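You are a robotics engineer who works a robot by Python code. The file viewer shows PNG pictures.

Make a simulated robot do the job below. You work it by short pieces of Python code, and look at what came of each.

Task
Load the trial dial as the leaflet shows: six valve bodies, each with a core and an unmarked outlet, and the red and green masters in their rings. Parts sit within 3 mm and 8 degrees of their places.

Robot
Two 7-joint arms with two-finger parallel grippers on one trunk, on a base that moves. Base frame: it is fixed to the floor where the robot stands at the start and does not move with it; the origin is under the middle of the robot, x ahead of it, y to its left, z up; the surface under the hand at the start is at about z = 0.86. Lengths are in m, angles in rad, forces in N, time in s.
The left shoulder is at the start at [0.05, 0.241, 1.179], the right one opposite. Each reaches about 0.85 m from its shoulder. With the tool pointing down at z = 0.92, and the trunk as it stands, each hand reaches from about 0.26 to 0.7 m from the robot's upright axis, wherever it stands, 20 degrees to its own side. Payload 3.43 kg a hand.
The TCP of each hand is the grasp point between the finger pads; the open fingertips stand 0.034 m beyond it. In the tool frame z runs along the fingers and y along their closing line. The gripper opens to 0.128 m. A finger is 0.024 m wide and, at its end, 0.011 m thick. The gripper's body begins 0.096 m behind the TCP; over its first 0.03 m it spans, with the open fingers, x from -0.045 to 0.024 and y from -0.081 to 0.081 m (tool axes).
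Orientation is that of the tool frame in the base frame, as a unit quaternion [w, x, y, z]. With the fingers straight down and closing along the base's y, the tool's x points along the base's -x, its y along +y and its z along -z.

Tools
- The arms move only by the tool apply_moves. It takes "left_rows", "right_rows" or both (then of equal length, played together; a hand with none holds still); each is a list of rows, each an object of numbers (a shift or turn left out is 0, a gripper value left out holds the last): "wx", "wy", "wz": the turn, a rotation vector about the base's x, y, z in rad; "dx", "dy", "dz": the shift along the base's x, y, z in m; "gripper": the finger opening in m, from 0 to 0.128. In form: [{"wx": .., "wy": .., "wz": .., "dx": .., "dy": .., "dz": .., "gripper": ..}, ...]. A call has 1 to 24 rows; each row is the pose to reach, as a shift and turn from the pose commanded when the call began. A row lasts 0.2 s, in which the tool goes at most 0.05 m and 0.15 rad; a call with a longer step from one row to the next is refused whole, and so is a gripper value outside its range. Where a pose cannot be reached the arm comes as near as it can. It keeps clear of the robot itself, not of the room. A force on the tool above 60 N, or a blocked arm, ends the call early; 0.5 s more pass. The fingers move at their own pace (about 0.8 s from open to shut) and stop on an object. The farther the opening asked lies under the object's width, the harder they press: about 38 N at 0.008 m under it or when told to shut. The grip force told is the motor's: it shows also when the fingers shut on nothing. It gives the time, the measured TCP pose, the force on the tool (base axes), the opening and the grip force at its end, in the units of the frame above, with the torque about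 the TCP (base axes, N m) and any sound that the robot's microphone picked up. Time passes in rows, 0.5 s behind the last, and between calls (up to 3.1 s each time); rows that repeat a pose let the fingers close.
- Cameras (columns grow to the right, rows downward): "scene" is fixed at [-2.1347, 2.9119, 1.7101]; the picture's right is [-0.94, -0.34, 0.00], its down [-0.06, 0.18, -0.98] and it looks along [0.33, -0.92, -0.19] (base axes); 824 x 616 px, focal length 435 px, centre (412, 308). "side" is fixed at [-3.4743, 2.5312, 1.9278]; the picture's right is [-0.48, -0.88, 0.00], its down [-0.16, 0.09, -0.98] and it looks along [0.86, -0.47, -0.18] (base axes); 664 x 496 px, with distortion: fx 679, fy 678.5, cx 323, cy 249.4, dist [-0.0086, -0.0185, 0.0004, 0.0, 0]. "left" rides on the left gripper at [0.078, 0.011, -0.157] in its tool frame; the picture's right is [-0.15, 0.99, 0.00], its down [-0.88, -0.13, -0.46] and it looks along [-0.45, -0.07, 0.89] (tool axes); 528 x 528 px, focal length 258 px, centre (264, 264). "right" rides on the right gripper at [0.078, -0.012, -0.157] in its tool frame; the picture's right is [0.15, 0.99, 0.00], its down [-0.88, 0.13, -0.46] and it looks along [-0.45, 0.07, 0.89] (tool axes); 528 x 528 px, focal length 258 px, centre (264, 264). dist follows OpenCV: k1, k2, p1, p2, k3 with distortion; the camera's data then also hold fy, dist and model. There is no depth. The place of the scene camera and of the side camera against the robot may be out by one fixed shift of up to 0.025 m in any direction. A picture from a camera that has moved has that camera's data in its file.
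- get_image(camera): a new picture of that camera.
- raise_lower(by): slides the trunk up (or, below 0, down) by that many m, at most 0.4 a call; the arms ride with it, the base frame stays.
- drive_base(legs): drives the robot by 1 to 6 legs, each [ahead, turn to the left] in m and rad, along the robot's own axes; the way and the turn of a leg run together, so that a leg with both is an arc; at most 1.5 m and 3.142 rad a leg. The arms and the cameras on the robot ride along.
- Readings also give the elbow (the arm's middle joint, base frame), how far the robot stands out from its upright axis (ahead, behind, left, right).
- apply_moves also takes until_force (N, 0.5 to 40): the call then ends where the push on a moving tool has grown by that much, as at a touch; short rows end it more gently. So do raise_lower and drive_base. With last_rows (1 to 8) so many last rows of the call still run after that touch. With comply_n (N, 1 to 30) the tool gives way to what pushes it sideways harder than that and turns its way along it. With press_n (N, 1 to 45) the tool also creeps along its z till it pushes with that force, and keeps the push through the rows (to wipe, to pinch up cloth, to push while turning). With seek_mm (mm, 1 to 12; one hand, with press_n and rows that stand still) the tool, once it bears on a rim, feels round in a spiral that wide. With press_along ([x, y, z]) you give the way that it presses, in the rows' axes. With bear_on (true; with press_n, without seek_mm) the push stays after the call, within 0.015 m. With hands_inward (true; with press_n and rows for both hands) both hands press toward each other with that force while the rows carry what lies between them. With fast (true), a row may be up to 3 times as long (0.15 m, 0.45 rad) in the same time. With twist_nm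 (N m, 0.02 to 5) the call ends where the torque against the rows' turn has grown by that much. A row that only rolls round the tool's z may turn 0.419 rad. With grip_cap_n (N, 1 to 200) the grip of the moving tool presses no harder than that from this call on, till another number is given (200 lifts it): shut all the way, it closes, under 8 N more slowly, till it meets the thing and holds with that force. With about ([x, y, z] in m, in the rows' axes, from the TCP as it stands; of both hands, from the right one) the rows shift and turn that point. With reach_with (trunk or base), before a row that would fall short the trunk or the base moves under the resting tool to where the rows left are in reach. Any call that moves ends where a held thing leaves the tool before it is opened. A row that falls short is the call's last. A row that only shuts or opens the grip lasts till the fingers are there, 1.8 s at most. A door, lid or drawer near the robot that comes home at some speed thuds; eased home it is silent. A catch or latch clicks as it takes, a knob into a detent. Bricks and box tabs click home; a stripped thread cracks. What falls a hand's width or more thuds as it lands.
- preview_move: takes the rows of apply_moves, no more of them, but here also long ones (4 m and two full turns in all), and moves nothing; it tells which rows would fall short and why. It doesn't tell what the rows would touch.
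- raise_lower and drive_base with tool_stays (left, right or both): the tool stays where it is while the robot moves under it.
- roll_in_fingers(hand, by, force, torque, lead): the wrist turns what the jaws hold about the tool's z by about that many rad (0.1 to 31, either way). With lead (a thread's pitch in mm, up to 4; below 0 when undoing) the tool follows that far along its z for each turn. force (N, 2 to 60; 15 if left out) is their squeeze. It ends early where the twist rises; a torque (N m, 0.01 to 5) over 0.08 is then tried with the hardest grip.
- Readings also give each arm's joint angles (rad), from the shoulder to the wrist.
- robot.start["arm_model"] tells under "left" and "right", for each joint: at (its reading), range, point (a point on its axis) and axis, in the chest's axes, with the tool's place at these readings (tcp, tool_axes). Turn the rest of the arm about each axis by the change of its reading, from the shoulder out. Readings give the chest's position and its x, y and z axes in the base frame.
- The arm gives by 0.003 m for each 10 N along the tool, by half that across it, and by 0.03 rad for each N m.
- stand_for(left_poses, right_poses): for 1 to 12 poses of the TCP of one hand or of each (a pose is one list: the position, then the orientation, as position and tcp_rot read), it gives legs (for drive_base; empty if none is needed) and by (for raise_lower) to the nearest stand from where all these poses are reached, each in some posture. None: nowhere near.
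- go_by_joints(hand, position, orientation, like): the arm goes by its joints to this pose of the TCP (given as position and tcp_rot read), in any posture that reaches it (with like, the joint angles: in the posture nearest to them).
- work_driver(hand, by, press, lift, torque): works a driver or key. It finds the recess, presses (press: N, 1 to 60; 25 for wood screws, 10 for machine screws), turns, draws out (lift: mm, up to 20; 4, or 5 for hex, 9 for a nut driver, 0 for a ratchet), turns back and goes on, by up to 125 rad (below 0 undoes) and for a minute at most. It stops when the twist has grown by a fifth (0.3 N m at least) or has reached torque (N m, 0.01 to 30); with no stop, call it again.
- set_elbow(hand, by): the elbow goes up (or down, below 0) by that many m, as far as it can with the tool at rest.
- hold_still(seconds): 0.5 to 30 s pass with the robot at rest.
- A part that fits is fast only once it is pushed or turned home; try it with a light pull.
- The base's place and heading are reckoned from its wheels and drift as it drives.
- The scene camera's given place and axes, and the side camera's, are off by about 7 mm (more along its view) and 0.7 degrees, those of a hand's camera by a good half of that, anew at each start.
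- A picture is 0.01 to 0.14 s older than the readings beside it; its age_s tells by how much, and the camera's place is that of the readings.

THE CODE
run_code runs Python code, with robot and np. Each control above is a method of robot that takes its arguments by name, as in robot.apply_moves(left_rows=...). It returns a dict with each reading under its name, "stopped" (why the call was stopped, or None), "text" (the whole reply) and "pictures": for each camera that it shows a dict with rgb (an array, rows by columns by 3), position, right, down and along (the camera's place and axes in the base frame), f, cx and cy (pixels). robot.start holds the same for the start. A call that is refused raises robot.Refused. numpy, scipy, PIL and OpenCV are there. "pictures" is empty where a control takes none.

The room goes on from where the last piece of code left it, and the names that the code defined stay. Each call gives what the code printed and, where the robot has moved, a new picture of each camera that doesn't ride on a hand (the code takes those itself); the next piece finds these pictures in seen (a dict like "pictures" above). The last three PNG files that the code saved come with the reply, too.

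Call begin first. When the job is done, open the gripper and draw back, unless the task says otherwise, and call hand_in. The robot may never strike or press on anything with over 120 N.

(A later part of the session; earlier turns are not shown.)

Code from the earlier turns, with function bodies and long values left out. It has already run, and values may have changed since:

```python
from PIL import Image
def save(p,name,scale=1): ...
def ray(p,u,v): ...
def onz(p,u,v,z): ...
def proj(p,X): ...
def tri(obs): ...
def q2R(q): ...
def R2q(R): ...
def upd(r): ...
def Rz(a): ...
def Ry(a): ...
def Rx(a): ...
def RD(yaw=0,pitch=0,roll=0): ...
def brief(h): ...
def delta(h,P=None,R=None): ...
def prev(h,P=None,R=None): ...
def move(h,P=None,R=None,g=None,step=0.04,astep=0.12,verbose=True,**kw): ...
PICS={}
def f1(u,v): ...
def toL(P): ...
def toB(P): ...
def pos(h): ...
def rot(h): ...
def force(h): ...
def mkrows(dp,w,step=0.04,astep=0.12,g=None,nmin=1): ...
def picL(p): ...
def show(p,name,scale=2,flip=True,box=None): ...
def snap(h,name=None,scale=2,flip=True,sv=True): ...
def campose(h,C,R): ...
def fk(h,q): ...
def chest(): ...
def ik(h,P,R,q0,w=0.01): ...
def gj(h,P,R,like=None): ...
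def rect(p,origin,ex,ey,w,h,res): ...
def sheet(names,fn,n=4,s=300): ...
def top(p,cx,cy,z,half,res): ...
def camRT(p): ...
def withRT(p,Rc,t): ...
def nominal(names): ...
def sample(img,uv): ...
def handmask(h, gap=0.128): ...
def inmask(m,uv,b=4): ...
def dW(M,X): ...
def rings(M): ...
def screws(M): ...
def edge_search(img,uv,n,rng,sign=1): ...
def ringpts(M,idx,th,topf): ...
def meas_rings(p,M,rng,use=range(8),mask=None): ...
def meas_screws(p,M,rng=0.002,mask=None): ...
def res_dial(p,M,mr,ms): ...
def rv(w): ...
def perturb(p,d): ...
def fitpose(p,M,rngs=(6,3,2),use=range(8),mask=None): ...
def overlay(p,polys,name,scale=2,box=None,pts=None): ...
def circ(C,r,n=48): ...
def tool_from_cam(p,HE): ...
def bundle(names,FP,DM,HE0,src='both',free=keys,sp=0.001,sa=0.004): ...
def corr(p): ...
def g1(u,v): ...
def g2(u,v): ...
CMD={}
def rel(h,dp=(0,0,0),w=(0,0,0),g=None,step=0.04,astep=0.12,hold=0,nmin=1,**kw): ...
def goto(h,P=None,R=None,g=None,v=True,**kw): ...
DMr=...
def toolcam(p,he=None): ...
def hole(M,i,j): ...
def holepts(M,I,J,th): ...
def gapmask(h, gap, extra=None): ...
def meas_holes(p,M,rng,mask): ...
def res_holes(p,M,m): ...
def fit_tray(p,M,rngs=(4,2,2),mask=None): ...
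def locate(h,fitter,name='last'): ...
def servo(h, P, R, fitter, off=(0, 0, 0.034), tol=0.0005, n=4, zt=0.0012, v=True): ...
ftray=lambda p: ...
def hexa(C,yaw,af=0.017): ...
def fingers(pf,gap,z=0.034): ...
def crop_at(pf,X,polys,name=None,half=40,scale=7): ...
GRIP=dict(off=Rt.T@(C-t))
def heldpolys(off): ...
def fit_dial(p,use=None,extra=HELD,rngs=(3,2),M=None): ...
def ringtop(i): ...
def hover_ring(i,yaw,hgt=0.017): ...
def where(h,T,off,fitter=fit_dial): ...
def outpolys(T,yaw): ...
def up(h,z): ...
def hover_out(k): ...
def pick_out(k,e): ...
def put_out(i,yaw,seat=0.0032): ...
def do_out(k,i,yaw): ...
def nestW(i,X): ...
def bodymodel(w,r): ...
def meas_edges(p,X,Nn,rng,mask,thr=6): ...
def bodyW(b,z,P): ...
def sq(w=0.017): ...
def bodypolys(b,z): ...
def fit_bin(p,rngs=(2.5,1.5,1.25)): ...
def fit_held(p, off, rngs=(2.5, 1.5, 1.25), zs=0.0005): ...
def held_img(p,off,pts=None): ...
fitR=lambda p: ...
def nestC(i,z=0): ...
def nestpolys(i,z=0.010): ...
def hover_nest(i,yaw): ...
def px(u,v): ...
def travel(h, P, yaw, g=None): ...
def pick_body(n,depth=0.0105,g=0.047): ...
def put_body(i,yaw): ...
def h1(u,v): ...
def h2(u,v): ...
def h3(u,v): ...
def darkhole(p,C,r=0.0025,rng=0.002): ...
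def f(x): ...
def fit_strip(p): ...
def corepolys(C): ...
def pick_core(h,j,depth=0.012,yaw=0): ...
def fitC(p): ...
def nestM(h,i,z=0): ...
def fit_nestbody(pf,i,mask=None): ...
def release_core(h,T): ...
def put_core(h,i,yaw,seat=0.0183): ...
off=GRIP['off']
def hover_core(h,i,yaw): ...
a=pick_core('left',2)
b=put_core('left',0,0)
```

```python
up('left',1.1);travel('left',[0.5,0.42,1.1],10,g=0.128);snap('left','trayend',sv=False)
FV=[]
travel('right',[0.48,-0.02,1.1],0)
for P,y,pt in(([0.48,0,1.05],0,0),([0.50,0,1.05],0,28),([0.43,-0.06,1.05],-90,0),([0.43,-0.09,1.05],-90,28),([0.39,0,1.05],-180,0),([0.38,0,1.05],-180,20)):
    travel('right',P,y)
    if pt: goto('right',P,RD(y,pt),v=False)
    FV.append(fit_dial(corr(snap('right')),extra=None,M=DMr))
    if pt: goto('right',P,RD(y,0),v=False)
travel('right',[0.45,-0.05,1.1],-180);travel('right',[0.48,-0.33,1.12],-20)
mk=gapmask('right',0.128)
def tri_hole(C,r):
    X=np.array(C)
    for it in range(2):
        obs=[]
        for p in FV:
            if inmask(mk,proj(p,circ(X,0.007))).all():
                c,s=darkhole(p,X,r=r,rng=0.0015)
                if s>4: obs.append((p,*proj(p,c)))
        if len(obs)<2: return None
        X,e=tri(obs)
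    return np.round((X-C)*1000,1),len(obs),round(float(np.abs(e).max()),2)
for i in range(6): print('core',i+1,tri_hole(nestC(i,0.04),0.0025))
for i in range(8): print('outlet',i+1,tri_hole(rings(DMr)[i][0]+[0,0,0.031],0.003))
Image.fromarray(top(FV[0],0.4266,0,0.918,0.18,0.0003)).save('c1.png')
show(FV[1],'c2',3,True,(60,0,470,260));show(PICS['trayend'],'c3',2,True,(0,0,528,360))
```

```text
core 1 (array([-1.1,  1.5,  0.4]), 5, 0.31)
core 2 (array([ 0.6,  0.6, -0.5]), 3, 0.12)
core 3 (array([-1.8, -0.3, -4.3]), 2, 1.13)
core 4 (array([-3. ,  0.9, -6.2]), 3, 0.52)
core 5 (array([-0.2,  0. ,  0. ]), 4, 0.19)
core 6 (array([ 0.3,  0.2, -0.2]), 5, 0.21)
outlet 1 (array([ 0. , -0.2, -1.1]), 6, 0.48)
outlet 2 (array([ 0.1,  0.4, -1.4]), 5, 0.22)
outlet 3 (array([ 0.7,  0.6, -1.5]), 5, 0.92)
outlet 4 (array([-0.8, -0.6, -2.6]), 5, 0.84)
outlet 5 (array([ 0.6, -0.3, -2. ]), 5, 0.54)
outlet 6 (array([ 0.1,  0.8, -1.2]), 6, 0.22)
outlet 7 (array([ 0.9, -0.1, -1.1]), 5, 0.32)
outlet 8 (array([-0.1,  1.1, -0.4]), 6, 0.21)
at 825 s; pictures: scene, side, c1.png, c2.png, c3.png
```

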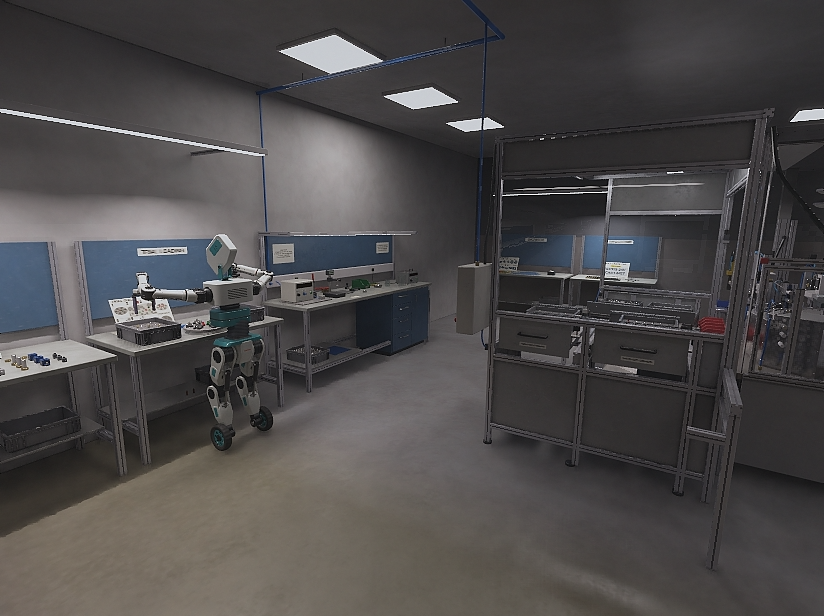

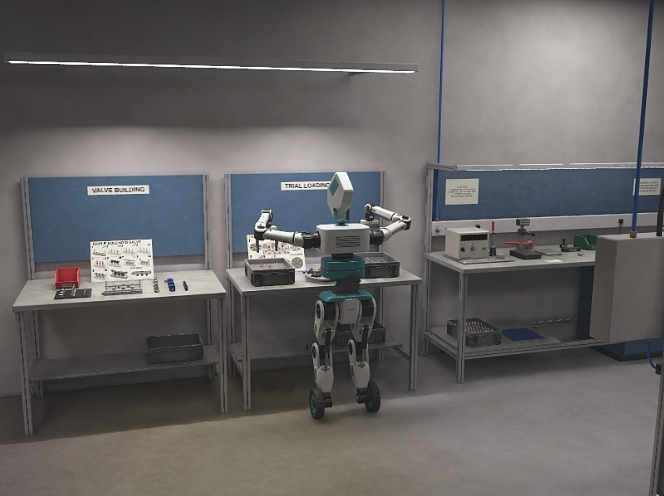

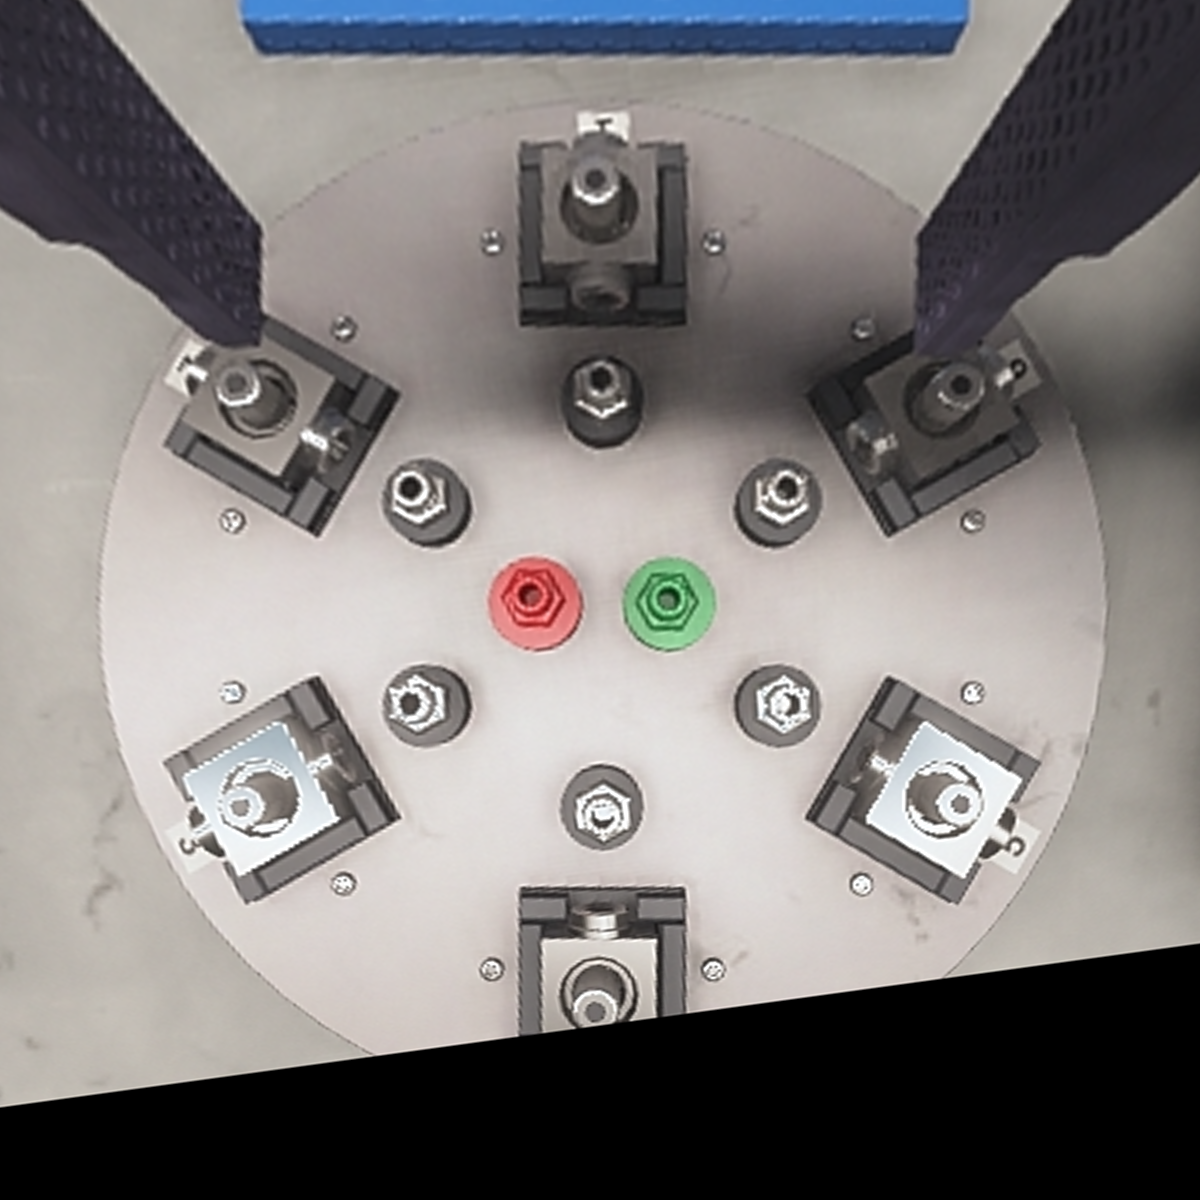

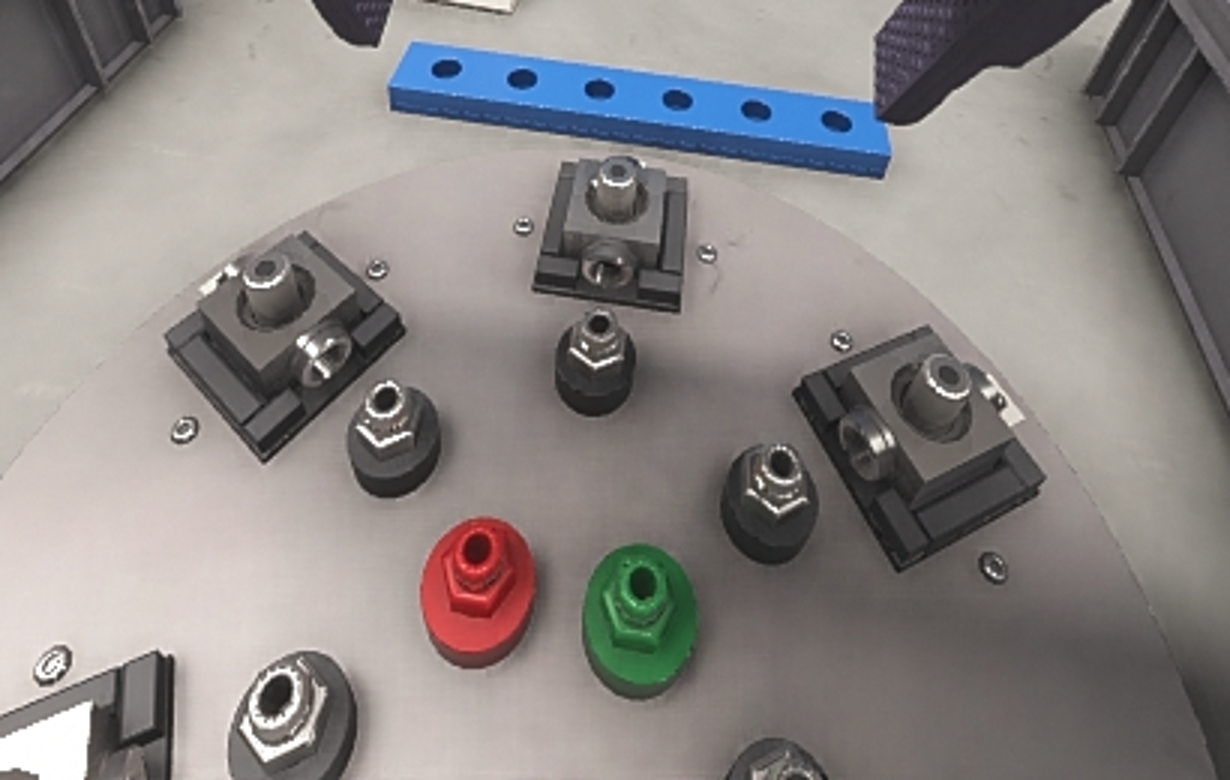

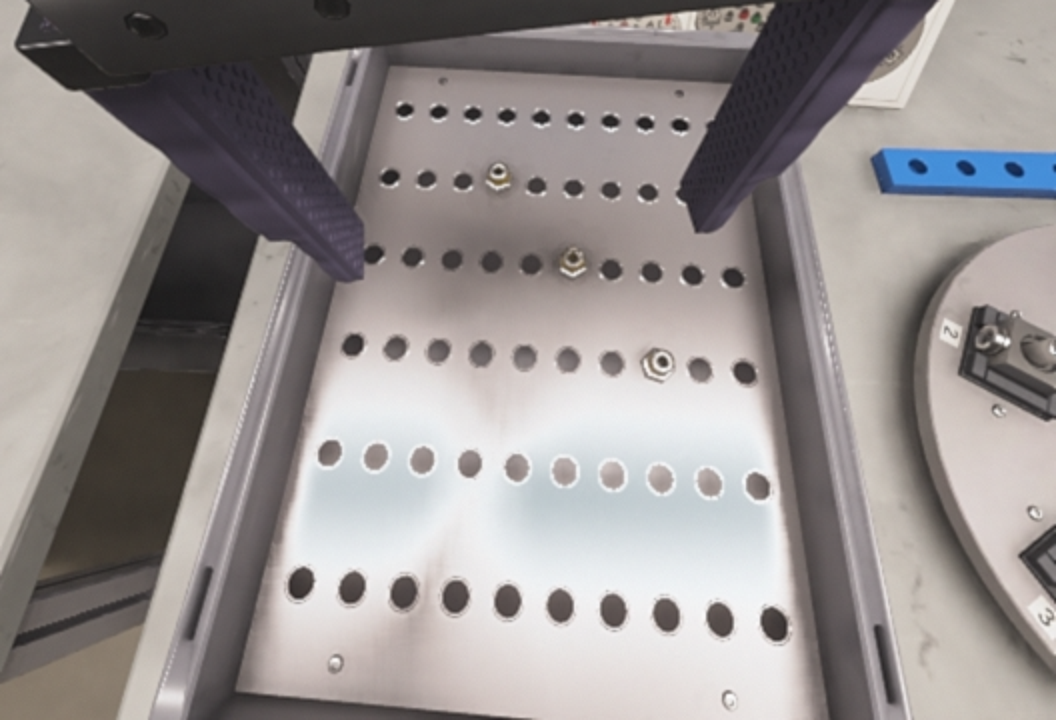

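```python
rows=[]
for i in(2,3):
    ims=[];C=nestC(i,0.04)
    for p in FV:
        if inmask(mk,proj(p,circ(C,0.007))).all():
            c=nestC(i,0.024);ims.append(crop_at(p,nestC(i,0.03),[(circ(C,0.0025),(255,255,0)),(circ(C,0.0065),(255,255,0)),(bodyW([c[0],c[1],60*i],c[2],sq()),(0,255,255))],None,36,5))
            print(i+1,np.round((darkhole(p,C,rng=0.0015)[0]-C)*1000,1),np.round(p['position']-C,3))
    while len(ims)<4: ims.append(ims[0]*0)
    rows.append(np.hstack(ims[:4]))
Image.fromarray(np.vstack(rows)).save('c1.png');show(FV[5],'c2',3,True,(60,0,470,280))
```

```text
3 [-1.4 -1.   0. ] [ 0.031 -0.109  0.268]
3 [ 1.6 -1.8  0. ] [ 0.141 -0.092  0.23 ]
4 [0.  1.4 0. ] [0.114 0.02  0.267]
4 [0. 1. 0.] [0.161 0.008 0.266]
4 [ 1.  -1.2  0. ] [0.2  0.01 0.23]
at 825 s; pictures: c1.png, c2.png
```

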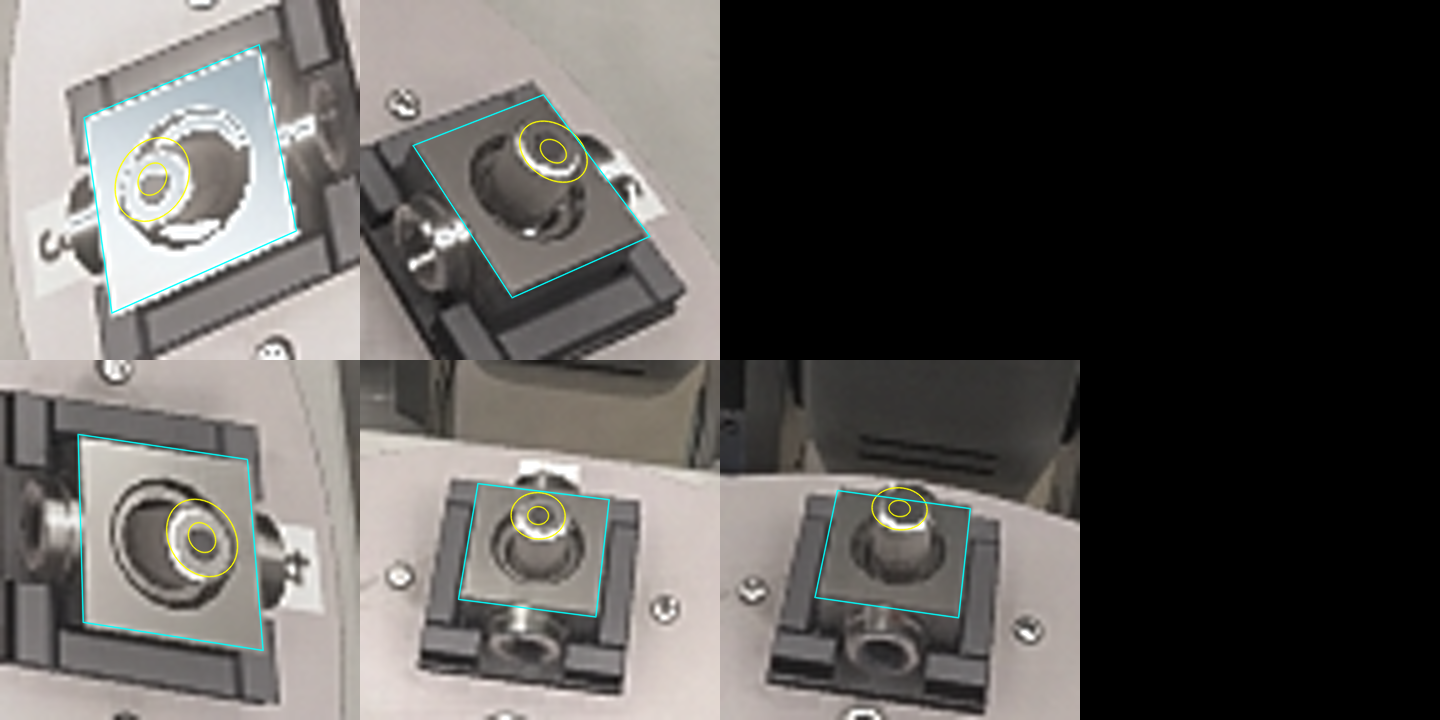

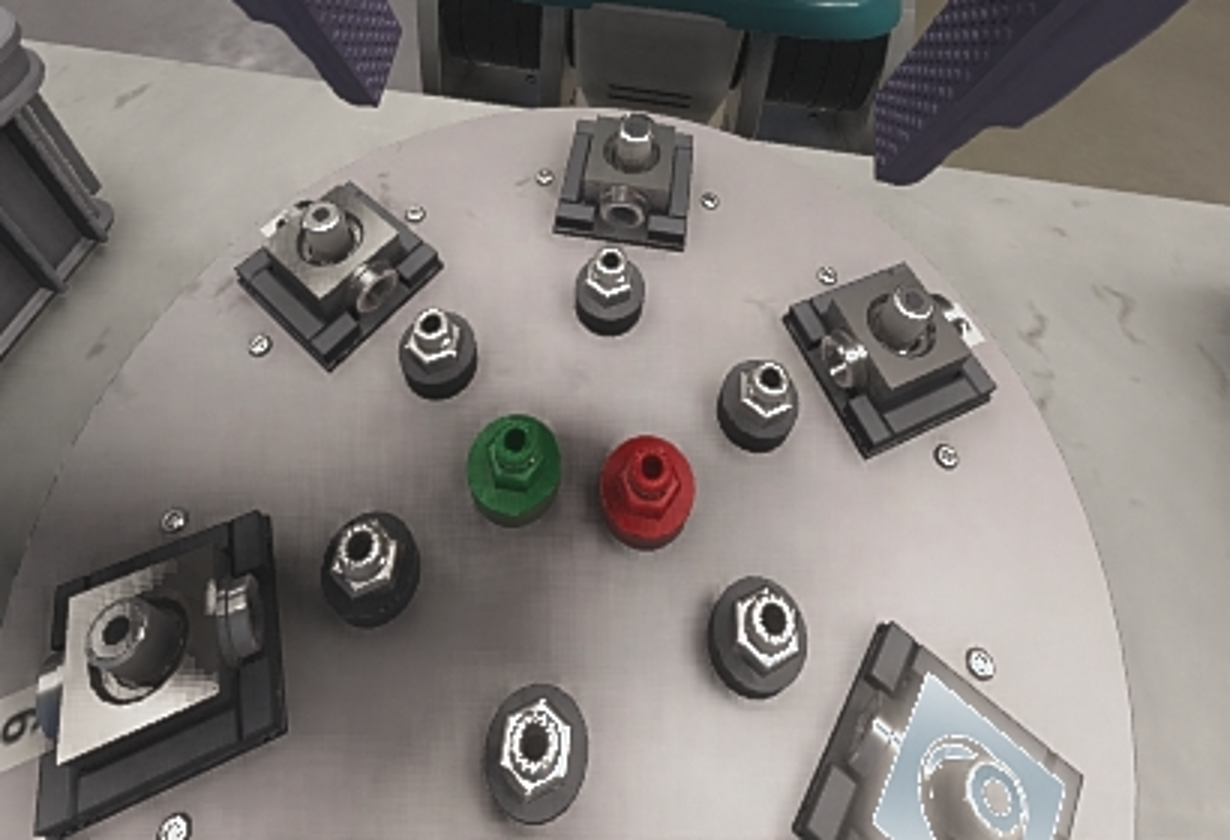

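```python
r=upd(robot.drive_base(legs=[[-0.2,0]]));print(r['stopped'],brief('left'),brief('right'))
```

```text
None left p=[0.2883 0.4241 1.0987] gap=0.1282 gf=0.1 F=[0.2, -0.7, 0.5] T=[0.0, 0.0, -0.01] stop=None right p=[ 0.2715 -0.3286  1.118 ] gap=0.1281 gf=0.1 F=[0.0, -0.1, -0.7] T=[0.0, -0.04, -0.02] stop=None
at 827 s; pictures: scene, side
```

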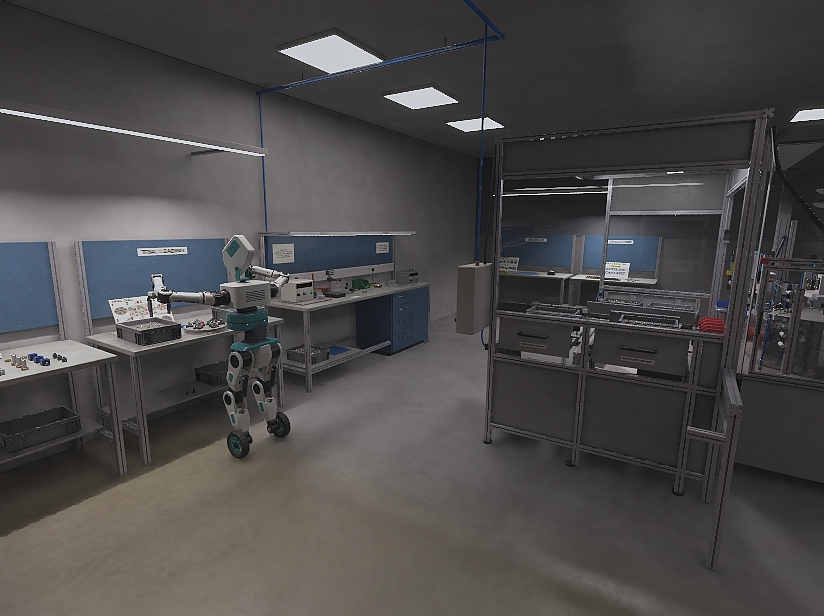

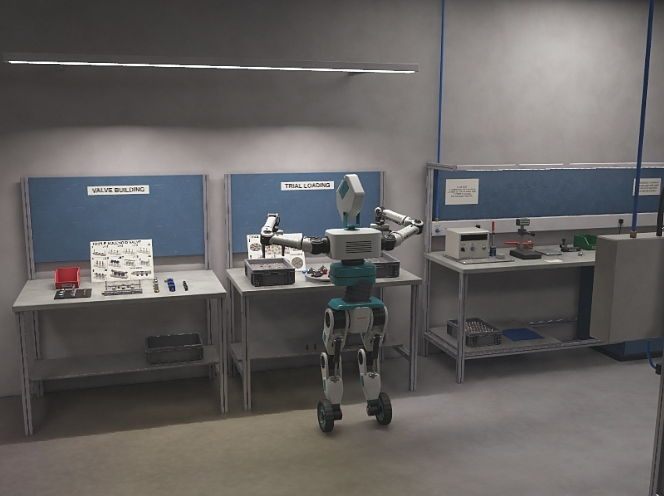

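Request:
hand_in()

```text
Handed in.
```

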